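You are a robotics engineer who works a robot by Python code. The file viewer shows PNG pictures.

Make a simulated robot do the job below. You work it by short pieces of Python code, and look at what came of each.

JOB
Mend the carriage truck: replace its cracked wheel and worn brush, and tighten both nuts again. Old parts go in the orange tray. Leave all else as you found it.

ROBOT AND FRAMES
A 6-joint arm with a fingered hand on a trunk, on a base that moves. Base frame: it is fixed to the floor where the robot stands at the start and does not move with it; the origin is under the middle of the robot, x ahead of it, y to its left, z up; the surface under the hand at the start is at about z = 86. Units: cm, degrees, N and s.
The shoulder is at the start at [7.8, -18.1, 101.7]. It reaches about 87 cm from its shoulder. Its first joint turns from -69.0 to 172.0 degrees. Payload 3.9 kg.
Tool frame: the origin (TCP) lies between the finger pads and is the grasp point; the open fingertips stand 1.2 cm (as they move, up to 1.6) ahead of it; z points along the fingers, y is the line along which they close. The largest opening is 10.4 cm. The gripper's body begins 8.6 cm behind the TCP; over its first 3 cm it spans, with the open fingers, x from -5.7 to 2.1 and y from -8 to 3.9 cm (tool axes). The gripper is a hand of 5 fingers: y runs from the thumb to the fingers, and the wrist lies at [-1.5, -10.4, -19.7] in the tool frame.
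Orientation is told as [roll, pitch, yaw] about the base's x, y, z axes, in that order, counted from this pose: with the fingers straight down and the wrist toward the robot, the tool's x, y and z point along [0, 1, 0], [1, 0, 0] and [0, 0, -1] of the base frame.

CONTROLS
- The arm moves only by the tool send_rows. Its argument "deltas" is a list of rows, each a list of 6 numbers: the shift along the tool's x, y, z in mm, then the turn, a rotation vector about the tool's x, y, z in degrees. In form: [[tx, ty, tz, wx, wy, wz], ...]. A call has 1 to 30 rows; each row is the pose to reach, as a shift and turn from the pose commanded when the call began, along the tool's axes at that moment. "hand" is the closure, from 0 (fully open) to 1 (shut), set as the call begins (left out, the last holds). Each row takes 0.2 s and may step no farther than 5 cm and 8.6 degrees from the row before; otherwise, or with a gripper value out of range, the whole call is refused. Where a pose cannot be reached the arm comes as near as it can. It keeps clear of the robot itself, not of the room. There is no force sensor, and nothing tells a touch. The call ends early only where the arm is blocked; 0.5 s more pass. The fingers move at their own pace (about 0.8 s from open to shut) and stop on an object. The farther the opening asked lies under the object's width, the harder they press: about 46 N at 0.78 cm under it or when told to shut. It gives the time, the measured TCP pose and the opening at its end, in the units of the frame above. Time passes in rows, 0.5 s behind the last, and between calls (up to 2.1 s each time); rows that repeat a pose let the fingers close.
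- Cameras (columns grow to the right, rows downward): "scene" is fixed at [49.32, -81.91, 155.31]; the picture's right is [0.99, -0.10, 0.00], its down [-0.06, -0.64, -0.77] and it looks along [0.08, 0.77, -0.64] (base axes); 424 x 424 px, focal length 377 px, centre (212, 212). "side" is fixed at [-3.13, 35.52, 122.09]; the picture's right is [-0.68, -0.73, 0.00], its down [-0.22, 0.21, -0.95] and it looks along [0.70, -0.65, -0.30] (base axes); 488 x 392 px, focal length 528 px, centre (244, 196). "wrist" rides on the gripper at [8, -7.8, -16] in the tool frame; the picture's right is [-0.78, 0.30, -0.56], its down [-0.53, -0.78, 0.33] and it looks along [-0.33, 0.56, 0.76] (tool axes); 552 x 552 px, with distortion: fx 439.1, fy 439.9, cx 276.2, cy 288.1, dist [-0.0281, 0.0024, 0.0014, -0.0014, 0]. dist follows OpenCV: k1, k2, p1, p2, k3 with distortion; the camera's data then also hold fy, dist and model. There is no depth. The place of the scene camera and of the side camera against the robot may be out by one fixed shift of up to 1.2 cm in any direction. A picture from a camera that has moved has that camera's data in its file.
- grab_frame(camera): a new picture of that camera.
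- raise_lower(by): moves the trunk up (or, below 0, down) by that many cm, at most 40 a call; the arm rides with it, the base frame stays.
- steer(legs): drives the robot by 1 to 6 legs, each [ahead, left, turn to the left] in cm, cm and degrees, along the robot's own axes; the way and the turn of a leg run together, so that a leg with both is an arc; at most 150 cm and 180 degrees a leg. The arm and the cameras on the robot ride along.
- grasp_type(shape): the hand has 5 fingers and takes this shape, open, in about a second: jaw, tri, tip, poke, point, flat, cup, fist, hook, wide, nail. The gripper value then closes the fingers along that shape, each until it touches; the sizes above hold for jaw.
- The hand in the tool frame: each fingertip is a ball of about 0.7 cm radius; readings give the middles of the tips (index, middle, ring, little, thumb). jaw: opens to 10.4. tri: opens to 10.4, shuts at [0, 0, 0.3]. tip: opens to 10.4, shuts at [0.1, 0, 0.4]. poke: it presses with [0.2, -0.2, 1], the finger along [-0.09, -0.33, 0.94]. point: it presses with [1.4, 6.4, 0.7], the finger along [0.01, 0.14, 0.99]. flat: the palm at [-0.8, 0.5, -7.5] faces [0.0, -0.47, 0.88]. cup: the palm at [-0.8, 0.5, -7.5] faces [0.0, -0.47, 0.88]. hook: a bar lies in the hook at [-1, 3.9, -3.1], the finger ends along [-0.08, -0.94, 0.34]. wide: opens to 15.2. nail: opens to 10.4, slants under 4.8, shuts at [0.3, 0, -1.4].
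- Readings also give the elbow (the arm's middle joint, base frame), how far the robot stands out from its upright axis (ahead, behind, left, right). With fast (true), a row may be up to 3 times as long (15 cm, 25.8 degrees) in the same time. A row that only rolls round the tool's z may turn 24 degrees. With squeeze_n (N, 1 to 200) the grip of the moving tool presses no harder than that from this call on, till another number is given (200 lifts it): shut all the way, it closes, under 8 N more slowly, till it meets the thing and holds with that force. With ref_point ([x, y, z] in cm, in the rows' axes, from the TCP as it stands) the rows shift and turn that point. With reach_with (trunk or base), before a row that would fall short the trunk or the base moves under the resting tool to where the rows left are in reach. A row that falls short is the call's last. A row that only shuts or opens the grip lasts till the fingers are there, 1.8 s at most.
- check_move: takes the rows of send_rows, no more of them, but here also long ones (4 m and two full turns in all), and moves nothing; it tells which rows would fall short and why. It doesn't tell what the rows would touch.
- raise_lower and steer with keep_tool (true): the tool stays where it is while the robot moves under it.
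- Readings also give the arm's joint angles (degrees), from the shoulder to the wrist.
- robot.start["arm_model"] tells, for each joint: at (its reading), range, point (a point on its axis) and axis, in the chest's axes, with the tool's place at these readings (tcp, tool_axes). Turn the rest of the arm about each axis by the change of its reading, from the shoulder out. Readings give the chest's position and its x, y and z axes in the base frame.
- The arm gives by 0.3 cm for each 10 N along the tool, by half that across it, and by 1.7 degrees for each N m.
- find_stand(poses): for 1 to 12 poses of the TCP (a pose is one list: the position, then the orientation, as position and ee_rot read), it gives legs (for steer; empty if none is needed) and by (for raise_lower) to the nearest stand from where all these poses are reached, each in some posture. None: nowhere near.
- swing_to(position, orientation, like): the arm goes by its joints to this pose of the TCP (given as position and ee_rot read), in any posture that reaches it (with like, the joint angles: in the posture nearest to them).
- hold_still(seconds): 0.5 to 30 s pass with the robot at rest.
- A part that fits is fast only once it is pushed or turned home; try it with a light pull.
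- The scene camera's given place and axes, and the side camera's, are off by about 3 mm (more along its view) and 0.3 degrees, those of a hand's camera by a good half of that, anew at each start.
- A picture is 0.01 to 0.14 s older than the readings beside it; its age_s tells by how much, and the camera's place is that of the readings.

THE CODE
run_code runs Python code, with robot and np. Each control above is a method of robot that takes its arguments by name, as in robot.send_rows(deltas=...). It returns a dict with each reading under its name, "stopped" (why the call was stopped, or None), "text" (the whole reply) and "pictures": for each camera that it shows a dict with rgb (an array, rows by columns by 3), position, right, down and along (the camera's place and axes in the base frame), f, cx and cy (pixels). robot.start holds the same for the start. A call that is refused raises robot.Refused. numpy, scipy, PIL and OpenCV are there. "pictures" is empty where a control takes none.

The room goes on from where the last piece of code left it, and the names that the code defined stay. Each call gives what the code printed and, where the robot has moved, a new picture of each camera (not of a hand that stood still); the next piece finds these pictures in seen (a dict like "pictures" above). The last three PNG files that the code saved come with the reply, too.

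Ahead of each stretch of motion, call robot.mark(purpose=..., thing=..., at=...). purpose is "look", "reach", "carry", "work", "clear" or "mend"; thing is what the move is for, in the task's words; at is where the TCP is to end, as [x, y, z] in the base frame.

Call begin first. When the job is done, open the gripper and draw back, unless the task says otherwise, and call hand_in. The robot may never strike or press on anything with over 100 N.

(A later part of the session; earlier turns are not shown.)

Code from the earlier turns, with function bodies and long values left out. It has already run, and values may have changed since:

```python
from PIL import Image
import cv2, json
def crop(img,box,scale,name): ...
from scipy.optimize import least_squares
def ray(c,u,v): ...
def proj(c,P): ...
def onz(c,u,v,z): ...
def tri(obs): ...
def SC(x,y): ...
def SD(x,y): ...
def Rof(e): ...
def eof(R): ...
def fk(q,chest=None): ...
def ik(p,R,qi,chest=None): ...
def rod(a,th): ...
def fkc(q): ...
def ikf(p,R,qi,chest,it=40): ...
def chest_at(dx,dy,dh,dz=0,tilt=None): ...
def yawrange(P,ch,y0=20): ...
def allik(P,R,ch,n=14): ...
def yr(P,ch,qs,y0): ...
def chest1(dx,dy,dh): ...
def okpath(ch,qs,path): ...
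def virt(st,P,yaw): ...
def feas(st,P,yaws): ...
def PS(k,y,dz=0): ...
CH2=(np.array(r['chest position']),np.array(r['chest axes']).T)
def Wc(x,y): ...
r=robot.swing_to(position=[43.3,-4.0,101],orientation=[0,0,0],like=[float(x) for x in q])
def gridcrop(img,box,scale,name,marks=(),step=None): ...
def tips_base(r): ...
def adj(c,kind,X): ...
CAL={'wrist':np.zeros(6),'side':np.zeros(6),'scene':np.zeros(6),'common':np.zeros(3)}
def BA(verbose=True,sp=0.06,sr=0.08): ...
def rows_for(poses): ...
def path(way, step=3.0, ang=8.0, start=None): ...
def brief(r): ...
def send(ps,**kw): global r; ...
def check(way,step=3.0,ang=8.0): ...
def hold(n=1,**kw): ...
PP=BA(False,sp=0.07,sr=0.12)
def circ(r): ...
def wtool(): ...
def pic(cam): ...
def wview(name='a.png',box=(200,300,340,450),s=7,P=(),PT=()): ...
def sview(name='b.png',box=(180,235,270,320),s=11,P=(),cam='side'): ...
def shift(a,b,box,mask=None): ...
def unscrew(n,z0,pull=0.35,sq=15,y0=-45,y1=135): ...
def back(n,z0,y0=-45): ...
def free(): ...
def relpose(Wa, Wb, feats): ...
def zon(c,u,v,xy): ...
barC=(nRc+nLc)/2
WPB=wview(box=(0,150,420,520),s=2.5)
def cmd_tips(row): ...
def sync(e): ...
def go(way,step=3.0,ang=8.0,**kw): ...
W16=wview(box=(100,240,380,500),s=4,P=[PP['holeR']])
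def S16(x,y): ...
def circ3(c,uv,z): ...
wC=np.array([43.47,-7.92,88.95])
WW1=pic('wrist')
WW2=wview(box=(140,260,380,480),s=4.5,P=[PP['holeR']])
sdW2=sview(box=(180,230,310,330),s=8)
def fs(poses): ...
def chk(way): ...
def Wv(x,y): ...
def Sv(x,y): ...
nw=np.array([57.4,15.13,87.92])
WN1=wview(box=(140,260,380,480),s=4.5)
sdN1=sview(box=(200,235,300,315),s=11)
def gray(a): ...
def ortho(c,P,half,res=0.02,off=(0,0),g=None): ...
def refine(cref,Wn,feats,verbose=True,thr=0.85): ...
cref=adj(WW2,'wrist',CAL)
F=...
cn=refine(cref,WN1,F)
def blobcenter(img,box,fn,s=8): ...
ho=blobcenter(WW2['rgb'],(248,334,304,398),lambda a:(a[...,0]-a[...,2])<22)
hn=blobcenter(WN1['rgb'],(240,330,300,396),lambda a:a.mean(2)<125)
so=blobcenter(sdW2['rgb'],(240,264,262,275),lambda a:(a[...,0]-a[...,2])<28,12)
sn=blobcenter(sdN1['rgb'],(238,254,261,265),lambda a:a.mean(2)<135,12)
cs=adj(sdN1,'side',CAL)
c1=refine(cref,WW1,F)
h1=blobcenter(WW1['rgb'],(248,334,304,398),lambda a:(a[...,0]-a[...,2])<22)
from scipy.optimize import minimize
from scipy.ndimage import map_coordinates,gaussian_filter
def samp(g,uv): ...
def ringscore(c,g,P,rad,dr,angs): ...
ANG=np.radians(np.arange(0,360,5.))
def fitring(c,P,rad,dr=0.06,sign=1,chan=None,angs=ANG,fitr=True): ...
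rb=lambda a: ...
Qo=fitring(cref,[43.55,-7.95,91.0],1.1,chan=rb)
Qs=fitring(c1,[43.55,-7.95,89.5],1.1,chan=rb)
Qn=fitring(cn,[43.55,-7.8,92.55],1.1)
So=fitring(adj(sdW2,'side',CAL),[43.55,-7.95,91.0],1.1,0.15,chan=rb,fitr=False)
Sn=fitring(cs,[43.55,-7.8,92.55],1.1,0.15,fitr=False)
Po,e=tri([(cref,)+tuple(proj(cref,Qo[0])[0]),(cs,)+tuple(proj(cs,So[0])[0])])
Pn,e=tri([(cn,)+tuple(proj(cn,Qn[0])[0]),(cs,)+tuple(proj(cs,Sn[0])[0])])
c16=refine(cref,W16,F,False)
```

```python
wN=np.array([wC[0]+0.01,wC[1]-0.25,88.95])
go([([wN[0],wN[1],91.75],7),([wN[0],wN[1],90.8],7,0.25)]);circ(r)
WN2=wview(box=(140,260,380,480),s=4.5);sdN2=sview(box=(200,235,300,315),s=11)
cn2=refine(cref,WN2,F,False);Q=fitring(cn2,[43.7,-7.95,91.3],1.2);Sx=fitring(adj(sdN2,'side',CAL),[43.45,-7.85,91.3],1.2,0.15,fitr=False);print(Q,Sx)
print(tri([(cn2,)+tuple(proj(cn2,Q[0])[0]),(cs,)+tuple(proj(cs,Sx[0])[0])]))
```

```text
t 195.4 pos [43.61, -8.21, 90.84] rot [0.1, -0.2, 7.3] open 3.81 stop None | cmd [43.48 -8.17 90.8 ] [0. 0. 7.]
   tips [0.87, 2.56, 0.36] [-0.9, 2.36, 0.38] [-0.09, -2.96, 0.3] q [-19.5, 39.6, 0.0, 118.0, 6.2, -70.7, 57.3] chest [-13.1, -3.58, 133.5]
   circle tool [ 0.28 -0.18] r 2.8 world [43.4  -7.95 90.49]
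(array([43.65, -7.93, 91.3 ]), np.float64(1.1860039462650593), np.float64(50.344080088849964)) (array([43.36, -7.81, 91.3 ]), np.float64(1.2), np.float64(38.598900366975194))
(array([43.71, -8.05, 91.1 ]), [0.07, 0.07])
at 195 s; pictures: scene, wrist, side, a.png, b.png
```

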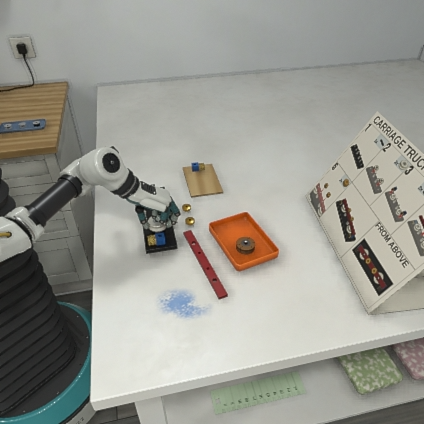

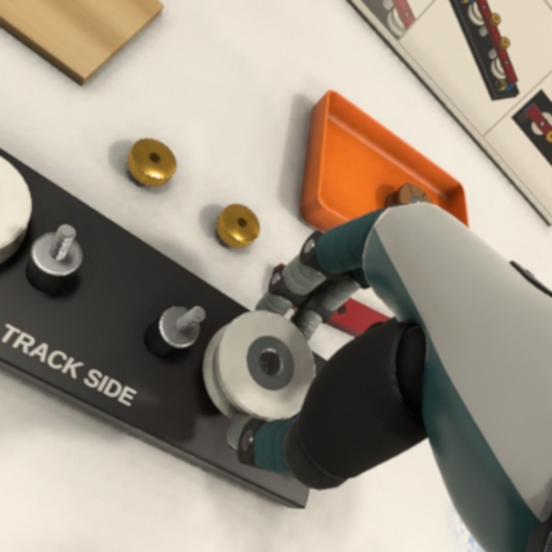

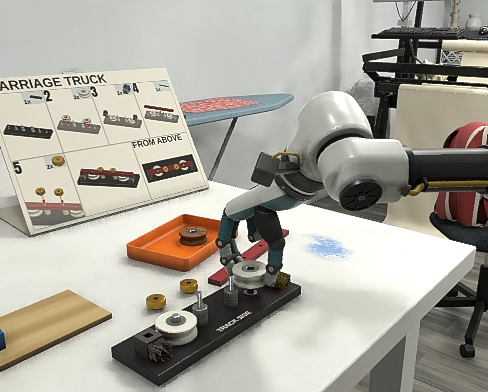

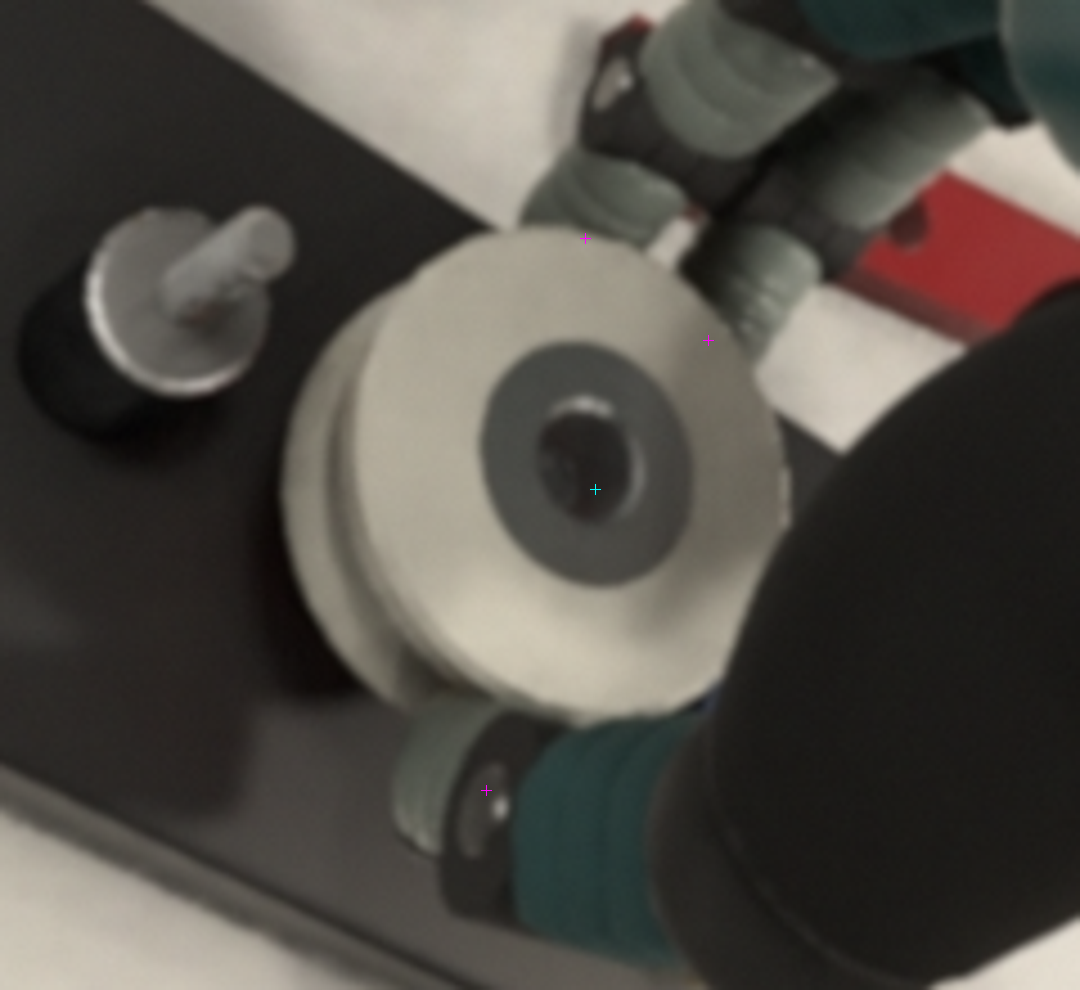

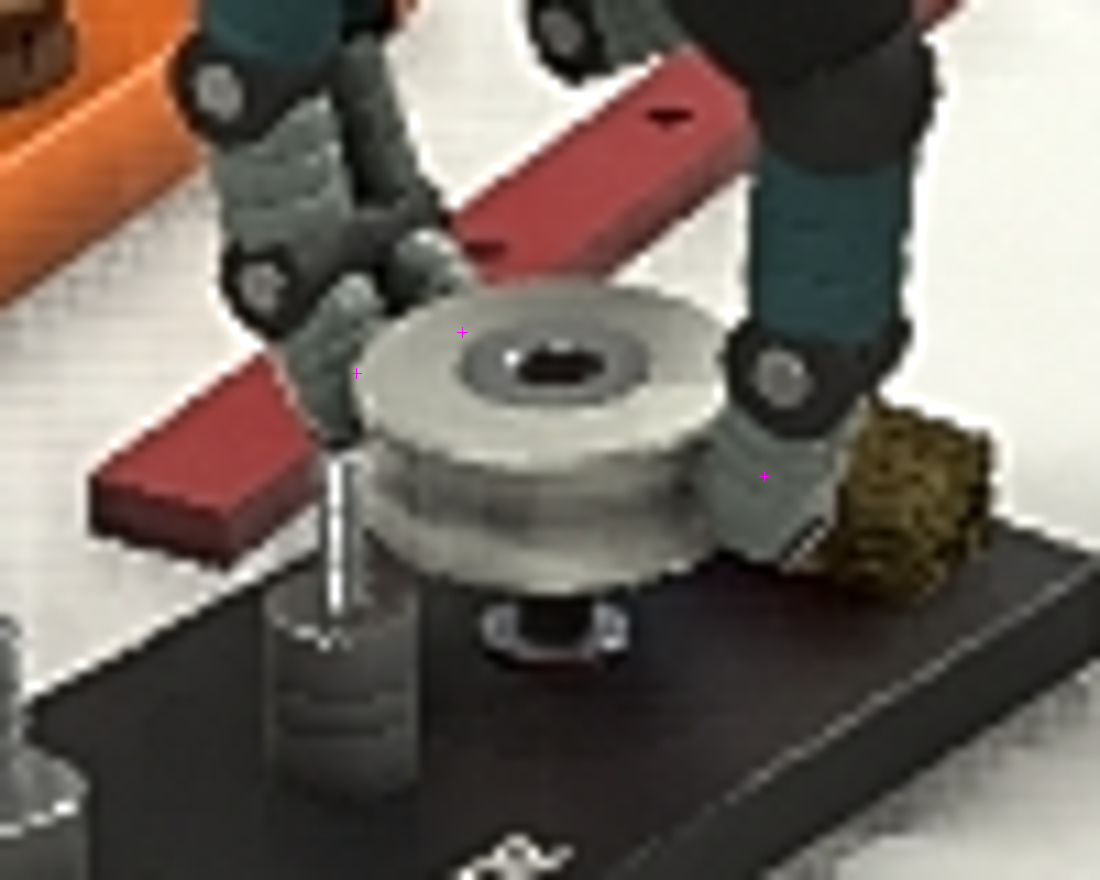

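```python
go([([wN[0],wN[1],88.8],7)],step=0.35);WN3=pic('wrist');rN3=r
robot.mark(purpose='clear',thing='new wheel',at=[wN[0],wN[1],93])
hold(1,hand=0.44)
cb=adj(WPB,'wrist',CAL)
def Bv(x,y): return (cb,x/2.5,150+y/2.5)
print('right brush',[onz(*Bv(*p),89.45) for p in((285,803),(258,708),(377,762),(317,900),(185,848))],'hub',onz(*Bv(35,692),89.45))
u=np.array([-np.sin(np.radians(7)),np.cos(np.radians(7)),0]);v=np.array([u[1],-u[0],0])
mid=np.array([barC[0],barC[1],0]);bT=mid+10.6*u;print(bT)
robot.mark(purpose='reach',thing='worn brush',at=[bT[0],bT[1],89.2])
pb=bT-0.85*v
go([([wN[0],wN[1],91.5],7,1.4),([wN[0],wN[1]+0.5,93.8],7),([pb[0],pb[1]-1,93.8],7),([pb[0],pb[1],92.6],7)])
W19=wview(box=(140,260,380,500),s=4.5);sd19=sview(box=(110,240,300,385),s=6);r19=r
```

```text
t 196.8 pos [43.53, -8.17, 89.04] rot [0.0, -0.3, 7.3] open 3.8 stop None | cmd [43.48 -8.17 88.8 ] [0. 0. 7.]
   tips [0.87, 2.56, 0.36] [-0.9, 2.36, 0.38] [-0.08, -2.88, 0.3] q [-19.0, 36.2, 0.0, 115.2, 4.0, -68.4, 55.2] chest [-13.12, -3.59, 133.51]
t 198.1 pos [43.53, -8.19, 88.82] rot [0.0, -0.2, 7.3] open 5.95 stop None | cmd [43.48 -8.17 88.8 ] [0. 0. 7.]
   tips [0.9, 3.61, 0.4] [-0.78, 3.78, 0.4] [-0.05, -3.72, 0.34] q [-19.0, 36.0, 0.0, 115.0, 3.9, -68.3, 55.1] chest [-13.12, -3.59, 133.5]
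right brush [array([ 44.16, -11.97,  89.45]), array([ 45.11, -10.76,  89.45]), array([ 45.4 , -12.92,  89.45]), array([ 43.24, -13.23,  89.45]), array([ 42.94, -11.04,  89.45])] hub [43.66 -7.93 89.45]
[41.36  9.24  0.  ]
t 201.3 pos [40.55, 9.35, 92.59] rot [0.1, -0.1, 7.4] open 5.9 stop None | cmd [40.52  9.14 92.6 ] [0. 0. 7.]
   tips [0.9, 3.61, 0.4] [-0.78, 3.68, 0.42] [-0.05, -3.72, 0.34] q [6.5, -3.8, 0.0, 107.2, -24.1, -81.8, 31.2] chest [-13.2, -3.36, 133.47]
at 201 s; pictures: scene, wrist, side, a.png, b.png
```

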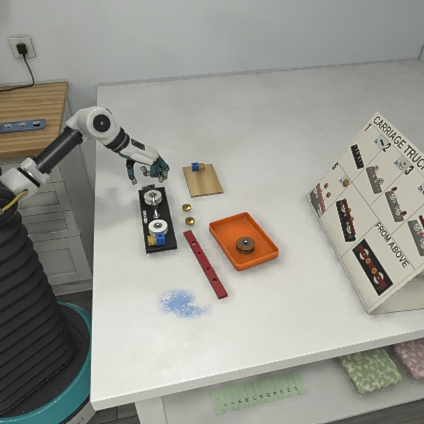

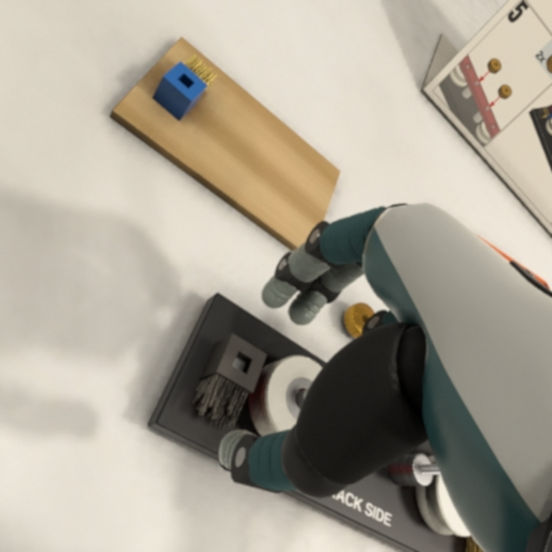

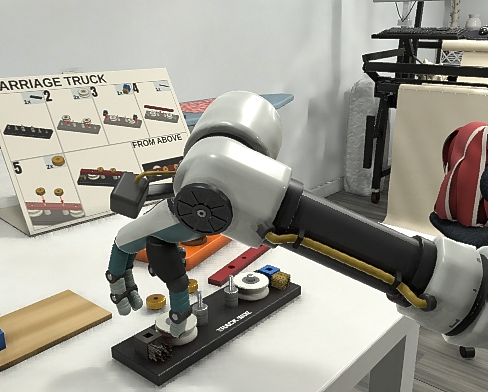

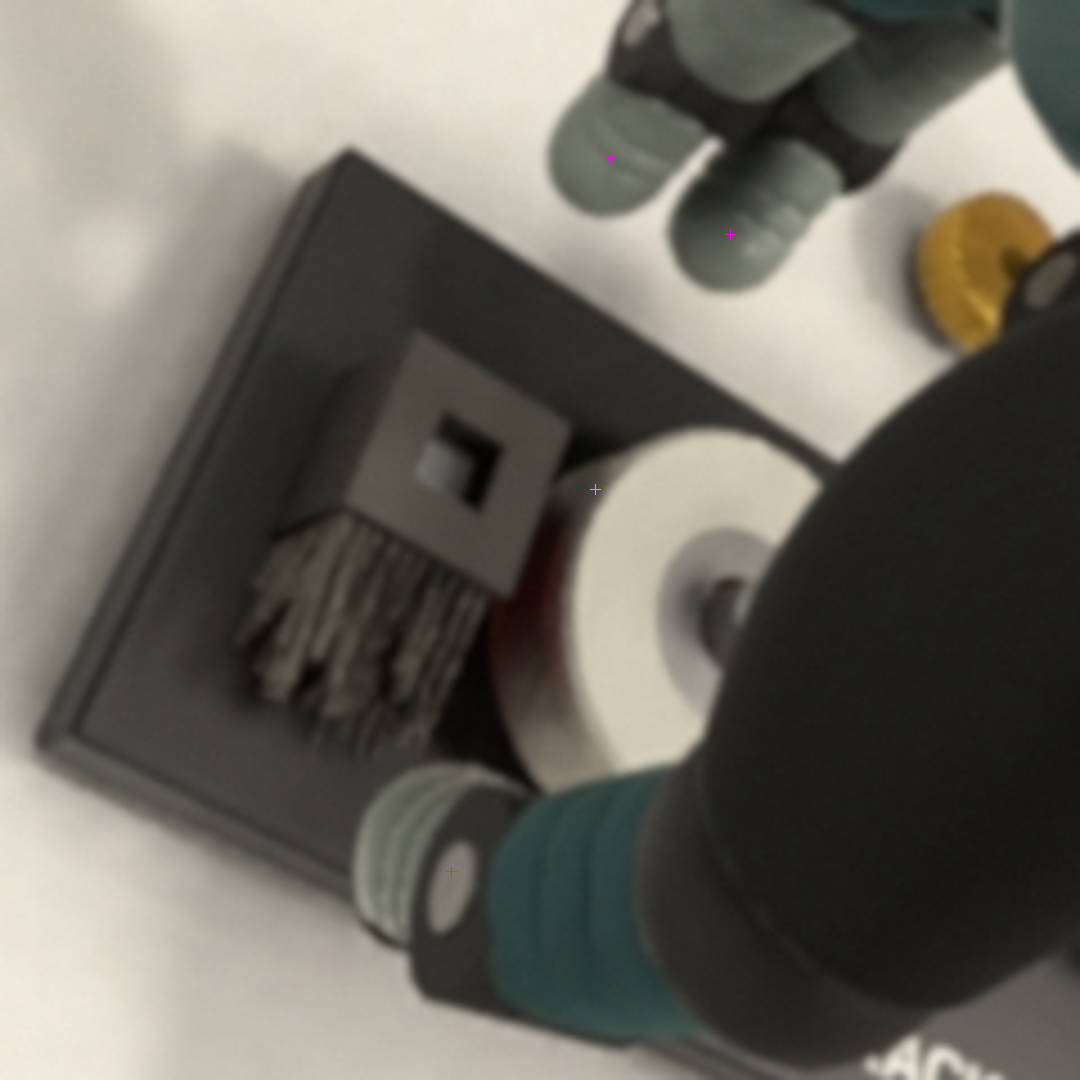

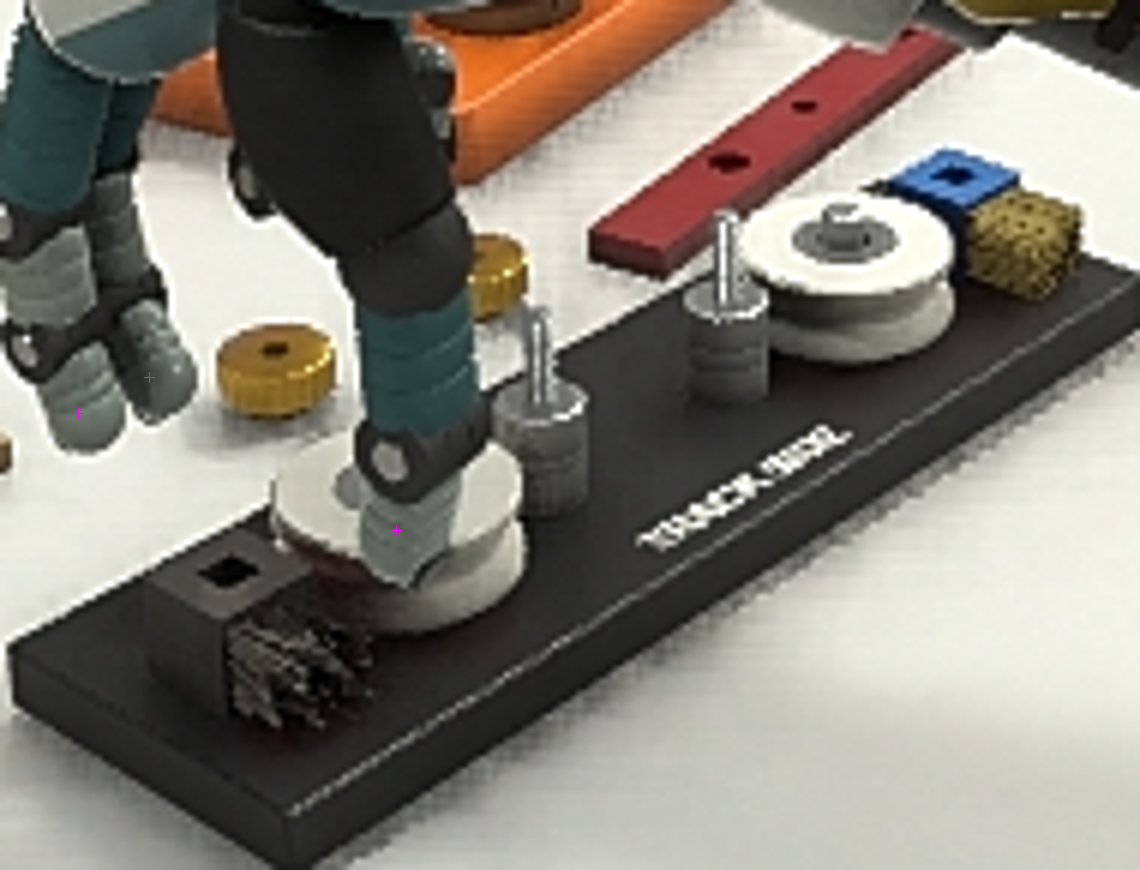

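```python
cs=adj(sd19,'side',CAL);cw=adj(W19,'wrist',CAL)
def Wv(x,y): return (cw,140+x/4.5,260+y/4.5)
def Sv(x,y): return (cs,110+x/6,240+y/6)
for n,a,b in (('hole',(459,462),(228,572)),('back-left',(417,328),(148,578)),('front-left',(346,504),(222,617)),('front-right',(506,599),(315,566))): print(n,tri([Wv(*a),Sv(*b)]))
print([onz(*Wv(*p),89.45)[:2] for p in((459,462),(417,328),(571,425),(506,599),(346,504))])
print('plate corners',onz(*Wv(349,150),87.35),onz(*Wv(76,735),87.35),PP['plL_far'],PP['plL_near'])
print('bristle end',onz(*Wv(335,718),89.0))
```

```text
hole (array([41.35,  9.51, 89.6 ]), [0.09, 0.09])
back-left (array([42.37, 10.62, 89.48]), [0.15, 0.15])
front-left (array([40.12, 10.42, 89.66]), [0.09, 0.09])
front-right (array([40.36,  8.29, 89.65]), [0.09, 0.09])
[array([41.46,  9.53]), array([42.46, 10.74]), array([42.72,  8.53]), array([40.49,  8.29]), array([40.26, 10.43])]
plate corners [45.06 12.08 87.35] [37.31 11.09 87.35] [45.   11.96 87.34] [37.23 10.94 87.39]
bristle end [38.47  9.23 89.  ]
at 201 s; pictures: none, as the robot has not moved
```

```python
bT=np.array([41.36,9.31,0]);pb=bT-0.9*v;pb[2]=89.15;print(pb)
go([(pb,7)],step=0.9,hand=0.48);WO0=pic('wrist');rO0=r
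hold(1,hand=1.0,squeeze_n=9);rO1=r
WO1=wview(box=(160,280,360,480),s=5);sdO1=sview(box=(110,290,230,385),s=9)
```

```text
[40.47  9.2  89.15]
t 202.4 pos [40.44, 9.19, 89.1] rot [0.0, -0.1, 7.4] open 5.33 stop None | cmd [40.47  9.2  89.15] [0. 0. 7.]
   tips [0.95, 3.36, 0.37] [-0.86, 3.34, 0.41] [-0.05, -3.43, 0.29] q [4.5, -3.4, 0.0, 102.8, -24.2, -76.0, 33.9] chest [-13.2, -3.37, 133.47]
t 204.0 pos [40.46, 9.24, 89.12] rot [0.1, -0.2, 7.4] open 3.68 stop None | cmd [40.47  9.2  89.15] [0. 0. 7.]
   tips [0.9, 2.36, 0.45] [-0.79, 2.44, 0.39] [-0.04, -2.75, 0.3] q [4.5, -3.4, 0.0, 102.7, -24.2, -76.0, 33.9] chest [-13.2, -3.38, 133.47]
at 204 s; pictures: scene, wrist, side, a.png, b.png
```

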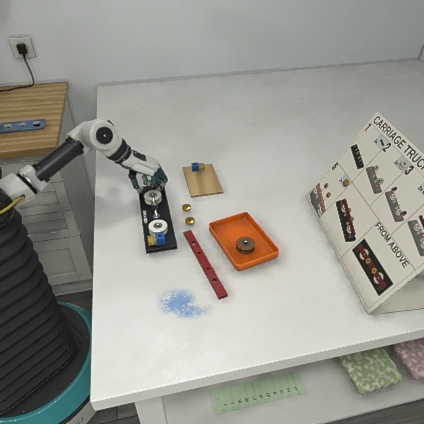

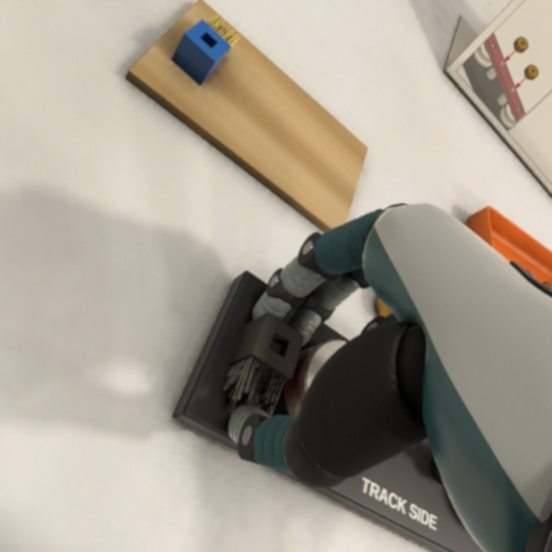

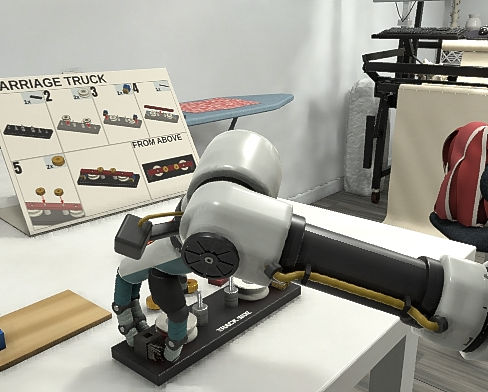

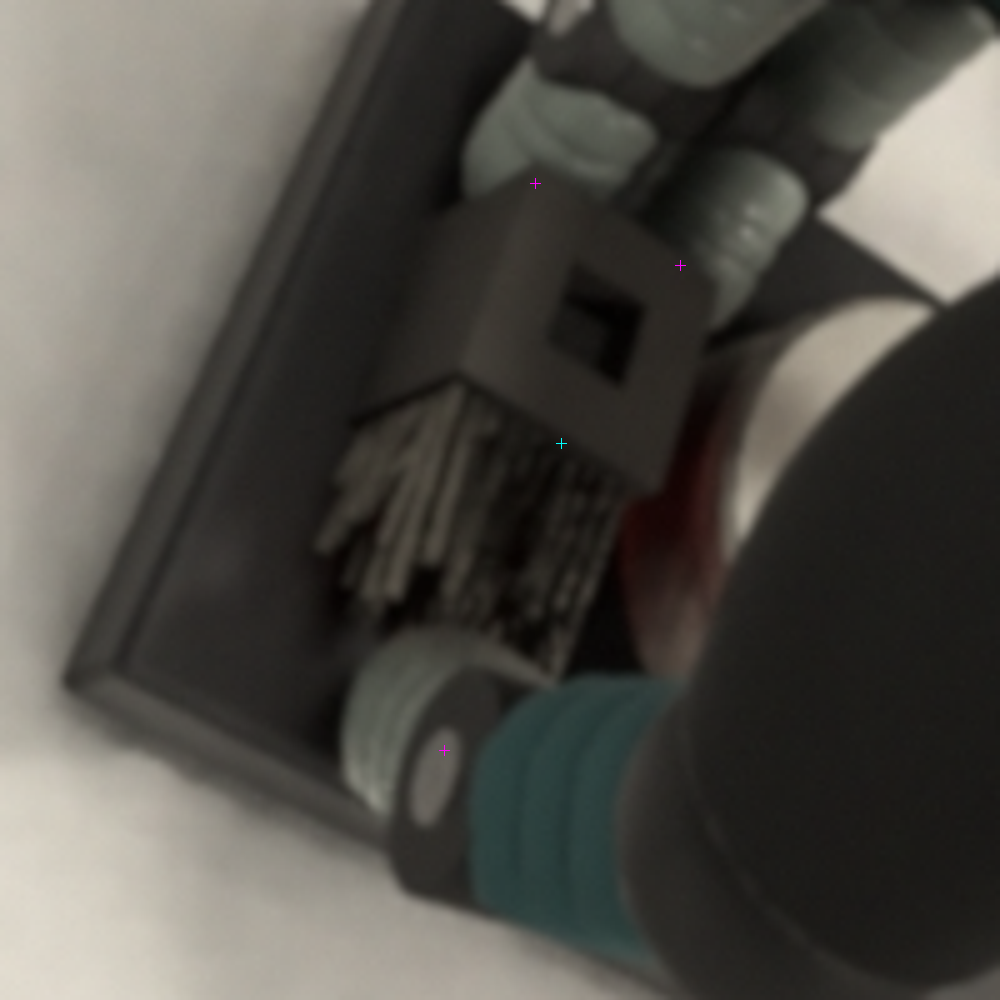

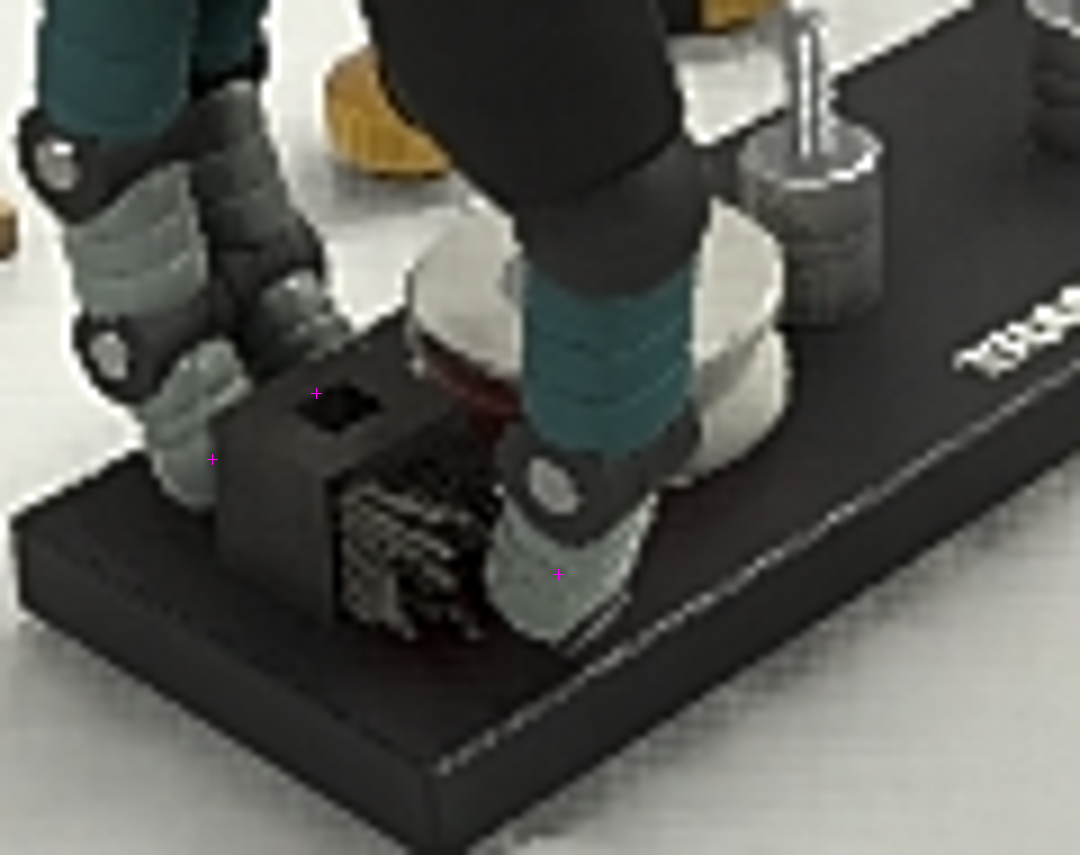

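```python
robot.mark(purpose='carry',thing='worn brush',at=[63.2,-8.6,88.2])
go([(pb+[0,0,2.6],7)],step=0.45);rO2=r
WO2=wview(box=(160,280,360,480),s=5);sdO2=sview(box=(110,280,230,385),s=9)
```

```text
t 205.6 pos [40.44, 9.33, 91.79] rot [0.1, -0.2, 7.4] open 3.7 stop None | cmd [40.47  9.2  91.75] [0. 0. 7.]
   tips [0.9, 2.36, 0.45] [-0.78, 2.47, 0.49] [-0.04, -2.75, 0.3] q [6.0, -3.7, 0.0, 106.3, -24.1, -80.6, 31.8] chest [-13.2, -3.36, 133.47]
at 206 s; pictures: scene, wrist, side, a.png, b.png
```

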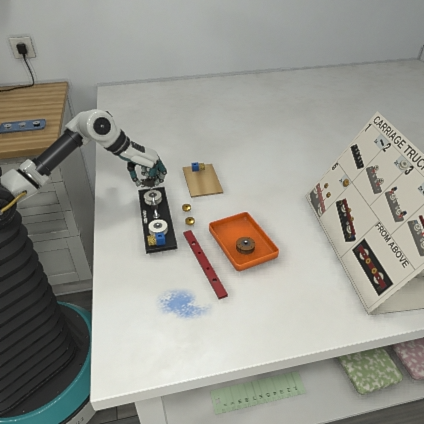

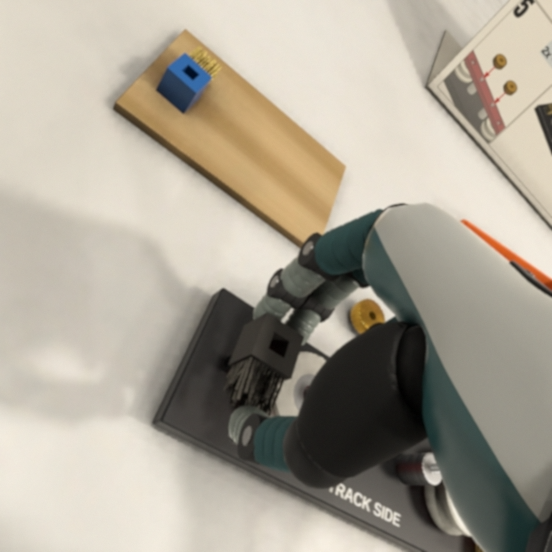

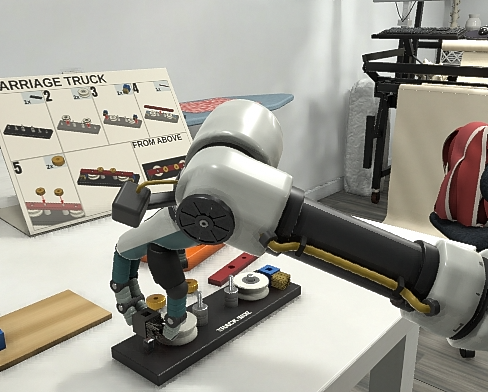

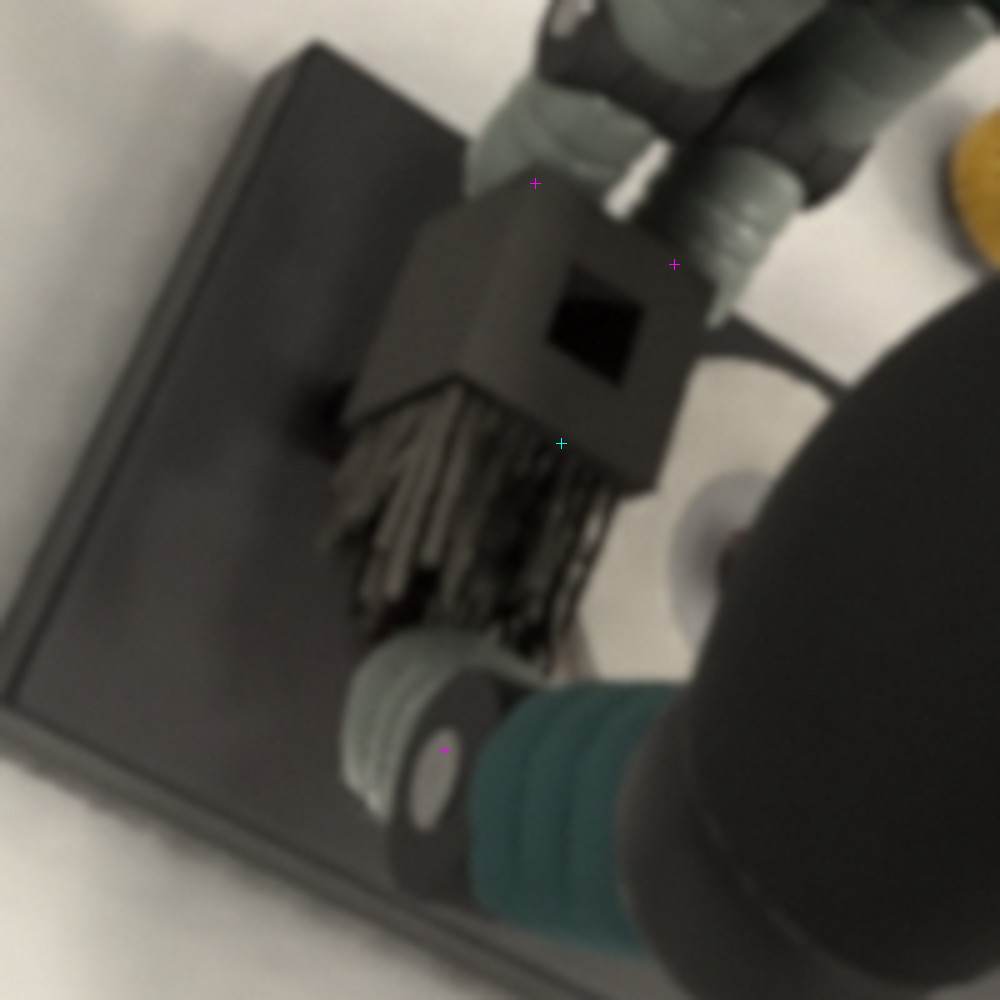

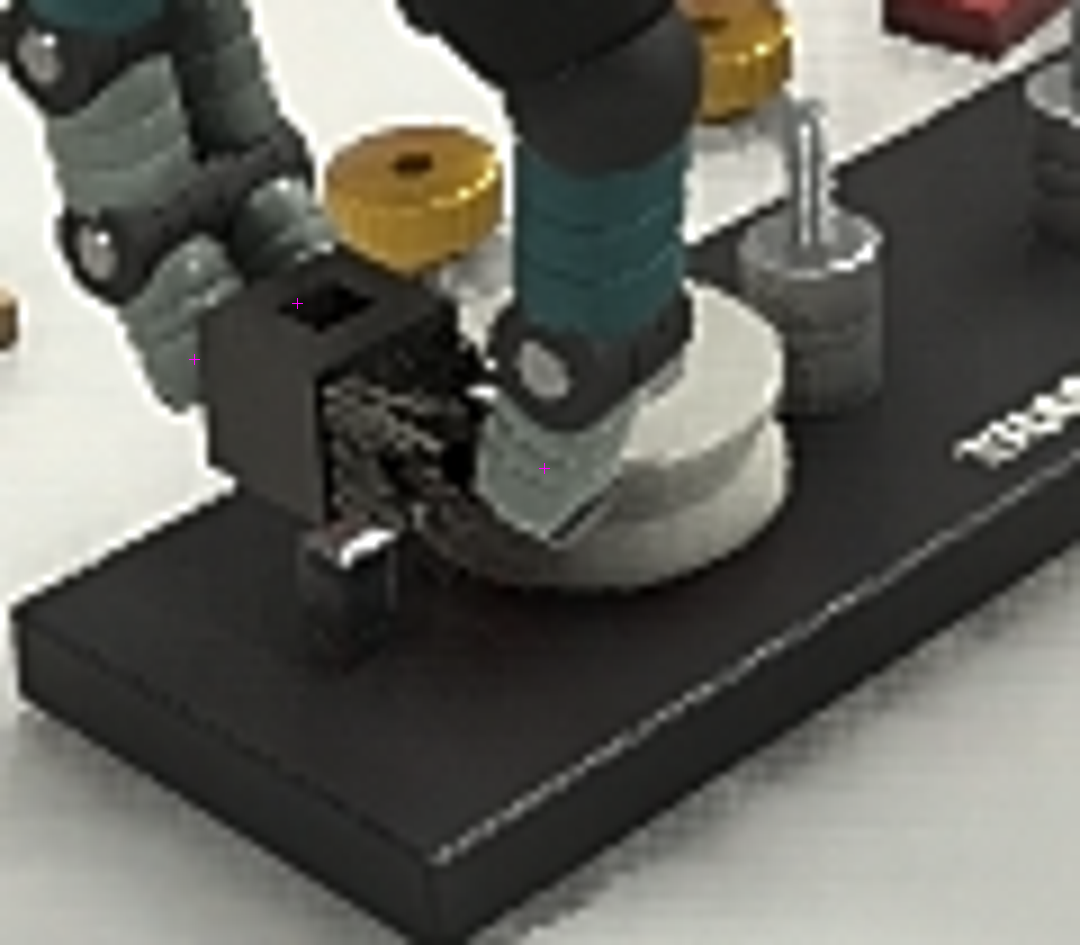

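```python
tbp=np.array([63.4,-8.9,88.22])
go([(pb+[1.0,0,4.3],7),([50,2.5,93.8],12,3.5),([62,-7.8,92.6],18,3.5),(tbp+[0,0,2.5],18),(tbp+[0,0,0.6],18,1.0),(tbp,18,0.3)])
robot.mark(purpose='clear',thing='worn brush',at=list(tbp+[0,0,5]))
hold(1,hand=0.5)
W20=wview(box=(60,150,460,550),s=2.5);sd20=sview(box=(100,190,300,385),s=5.5)
```

```text
t 208.8 pos [63.63, -8.82, 88.28] rot [-0.1, 0.2, 18.0] open 3.64 stop None | cmd [63.4  -8.9  88.22] [ 0.  0. 18.]
   tips [0.9, 2.36, 0.45] [-0.78, 2.47, 0.49] [-0.04, -2.75, 0.3] q [17.9, 37.6, 0.0, 68.7, 26.7, -54.5, 14.3] chest [-12.89, -3.48, 133.44]
t 210.2 pos [63.62, -8.81, 88.3] rot [-0.1, 0.1, 18.0] open 5.22 stop None | cmd [63.4  -8.9  88.22] [ 0.  0. 18.]
   tips [0.89, 3.25, 0.4] [-0.82, 3.4, 0.41] [-0.05, -3.4, 0.29] q [17.8, 37.6, 0.0, 68.7, 26.7, -54.5, 14.4] chest [-12.9, -3.49, 133.44]
at 210 s; pictures: scene, wrist, side, a.png, b.png
```

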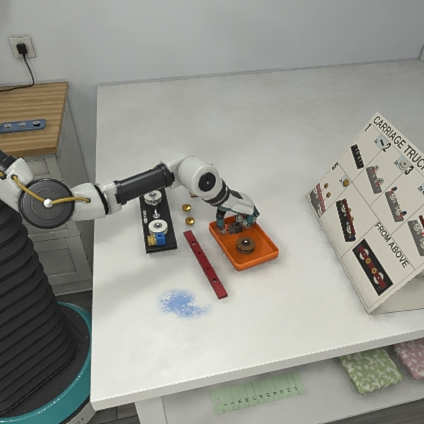

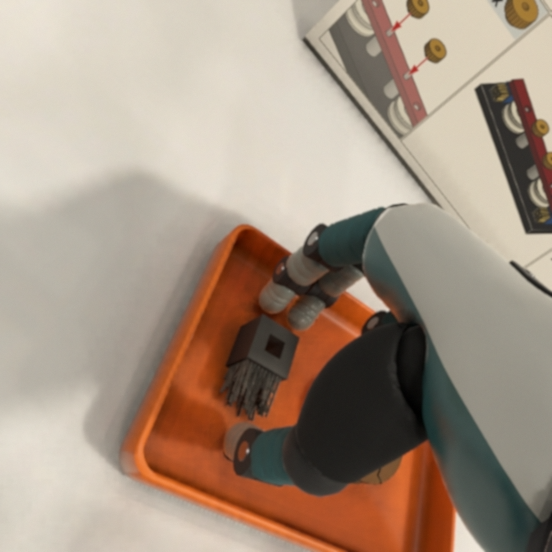

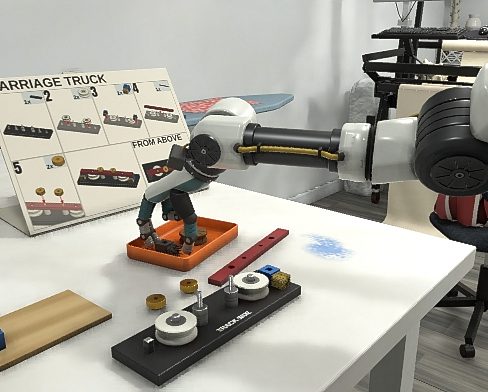

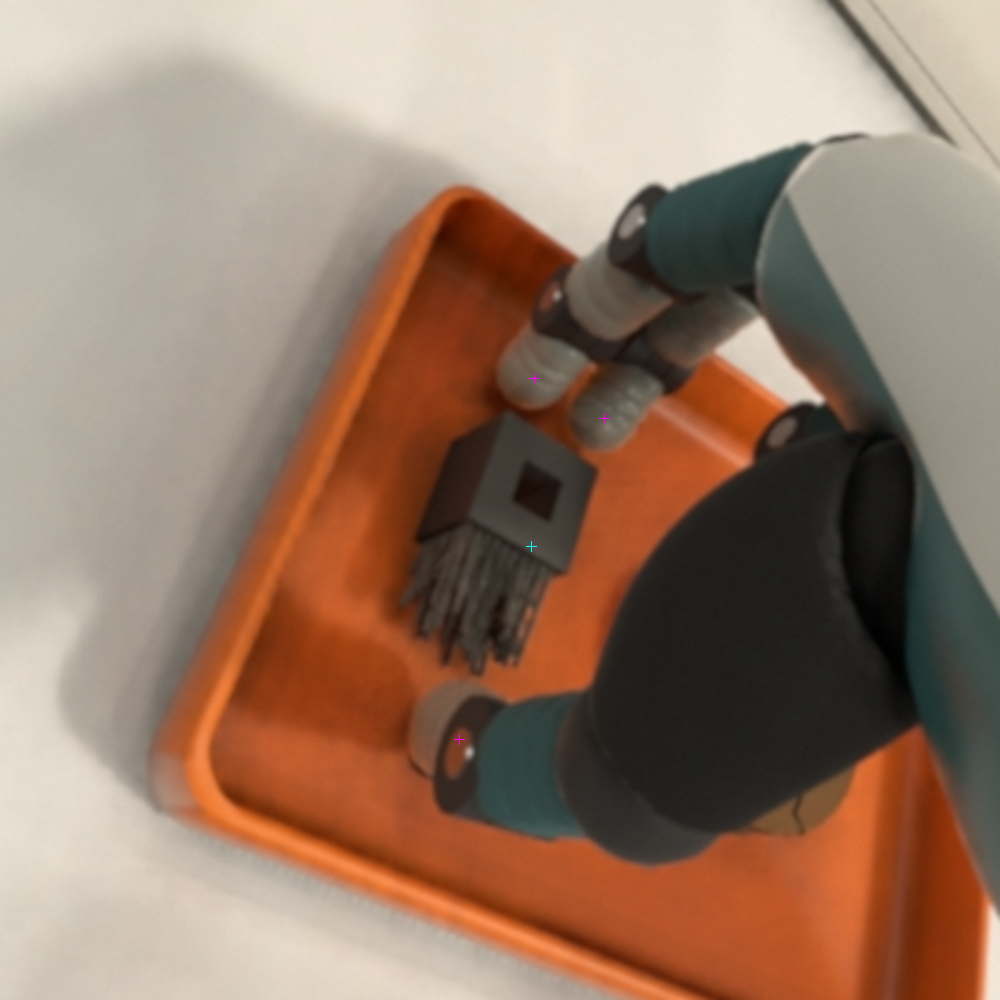

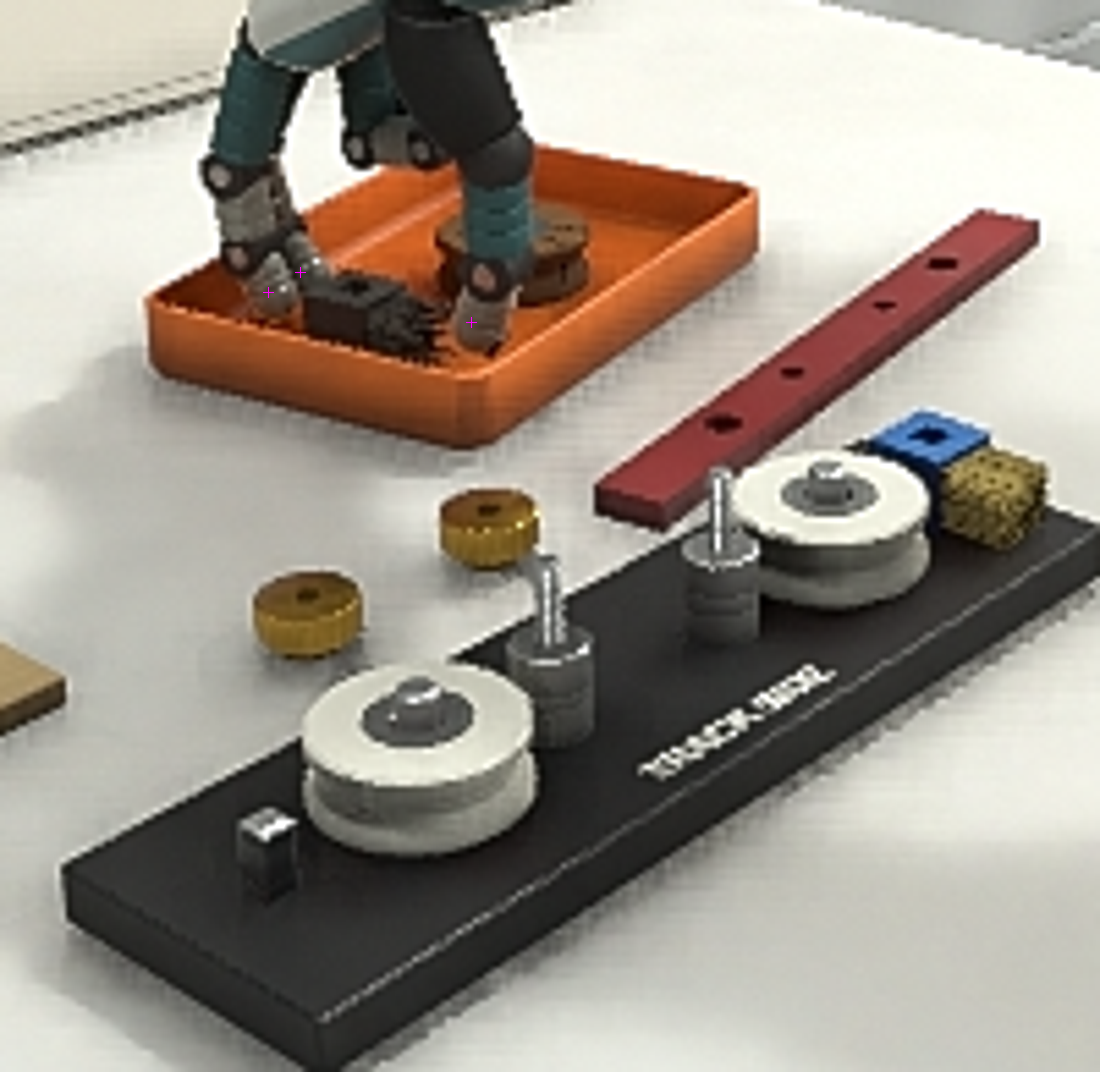

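```python
nb=np.array([55.2,21.45,88.3]);mp=np.array([48.0,17.0,87.86])
for tl in (-5,-8,-10):
    way=[(tbp+[0,0,4.5],18),([57,8,93.5],[tl/2,0,55]),([nb[0],nb[1],92.3],[tl,0,92]),(nb,[tl,0,92]),(nb+[0,0,2],[tl,0,90]),(mp+[0,0,2],[tl,0,-25]),(mp,[tl,0,-25]),(mp+[0,0,0.1],[0,0,65]),(mp+[0,0,4.5],65),(pb+[0,0,3],7)]
    print(tl,chk(way))
    q=np.array(r['joint angles']);qs=[]
    for pp,ee in path(way,3,10): q,e=ikf(pp,Rof(ee),q,CH2,40);qs.append(np.r_[q,e])
    qs=np.array(qs);print(qs.min(0).round(0),qs.max(0).round(1))
```

```text
-5 every row is in reach
[   7.   -7.    0.    2.  -42.  -84. -162.    0.] [170.   40.7   0.  105.8  41.9 -26.   73.5 130.4]
-8 every row is in reach
[  7.  -7.   0.  35. -43. -85. -70.   0.] [ 51.1  40.7   0.  105.8  37.9 -56.8  73.2   0. ]
-10 every row is in reach
[  7.  -7.   0.  41. -44. -86. -68.   0.] [ 48.2  40.7   0.  105.8  36.6 -56.8  73.2   0. ]
at 210 s; pictures: scene, wrist, side
```

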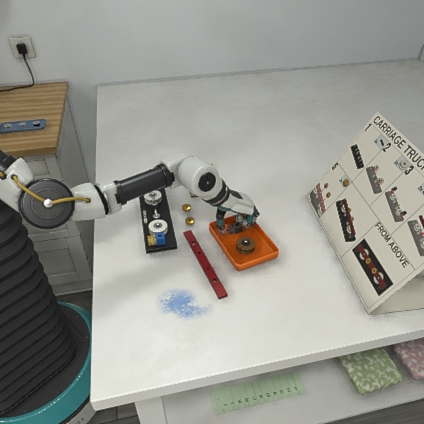

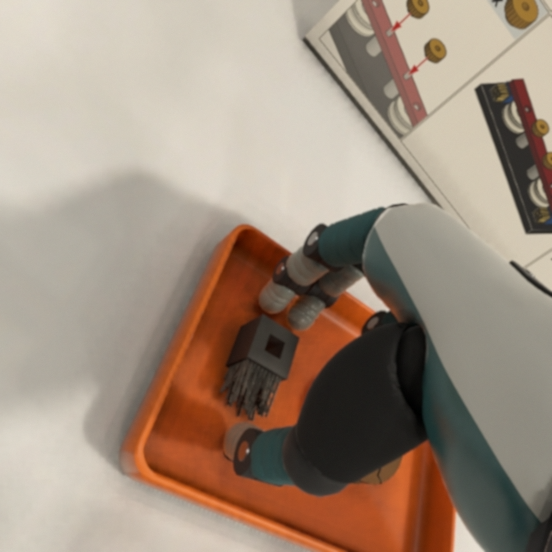

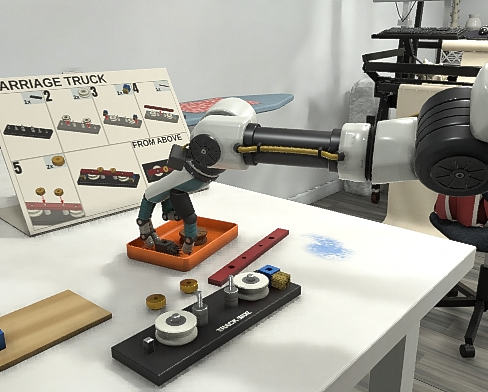

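```python
tl=-10
robot.mark(purpose='reach',thing='new brush',at=list(nb))
go([(tbp+[0,0,2.5],18,1.3),(tbp+[-0.5,1.5,4.5],20),([57,8,93.5],[tl/2,0,55]),([nb[0],nb[1]-0.5,92.5],[tl,0,90]),([nb[0],nb[1],91.0],[tl,0,92])])
W21=wview(box=(160,280,360,480),s=5);r21=r;sc21=sview(box=(170,135,235,205),s=14,cam='scene')
```

```text
t 213.7 pos [55.32, 21.65, 90.87] rot [-9.9, 0.1, 92.1] open 5.22 stop None | cmd [55.2  21.45 91.  ] [-10.   0.  92.]
   tips [0.89, 3.25, 0.4] [-0.82, 3.4, 0.41] [-0.05, -3.4, 0.29] q [45.3, 11.5, 0.0, 51.4, 35.1, -69.9, -63.4] chest [-12.86, -3.29, 133.42]
at 214 s; pictures: scene, wrist, side, a.png, b.png
```

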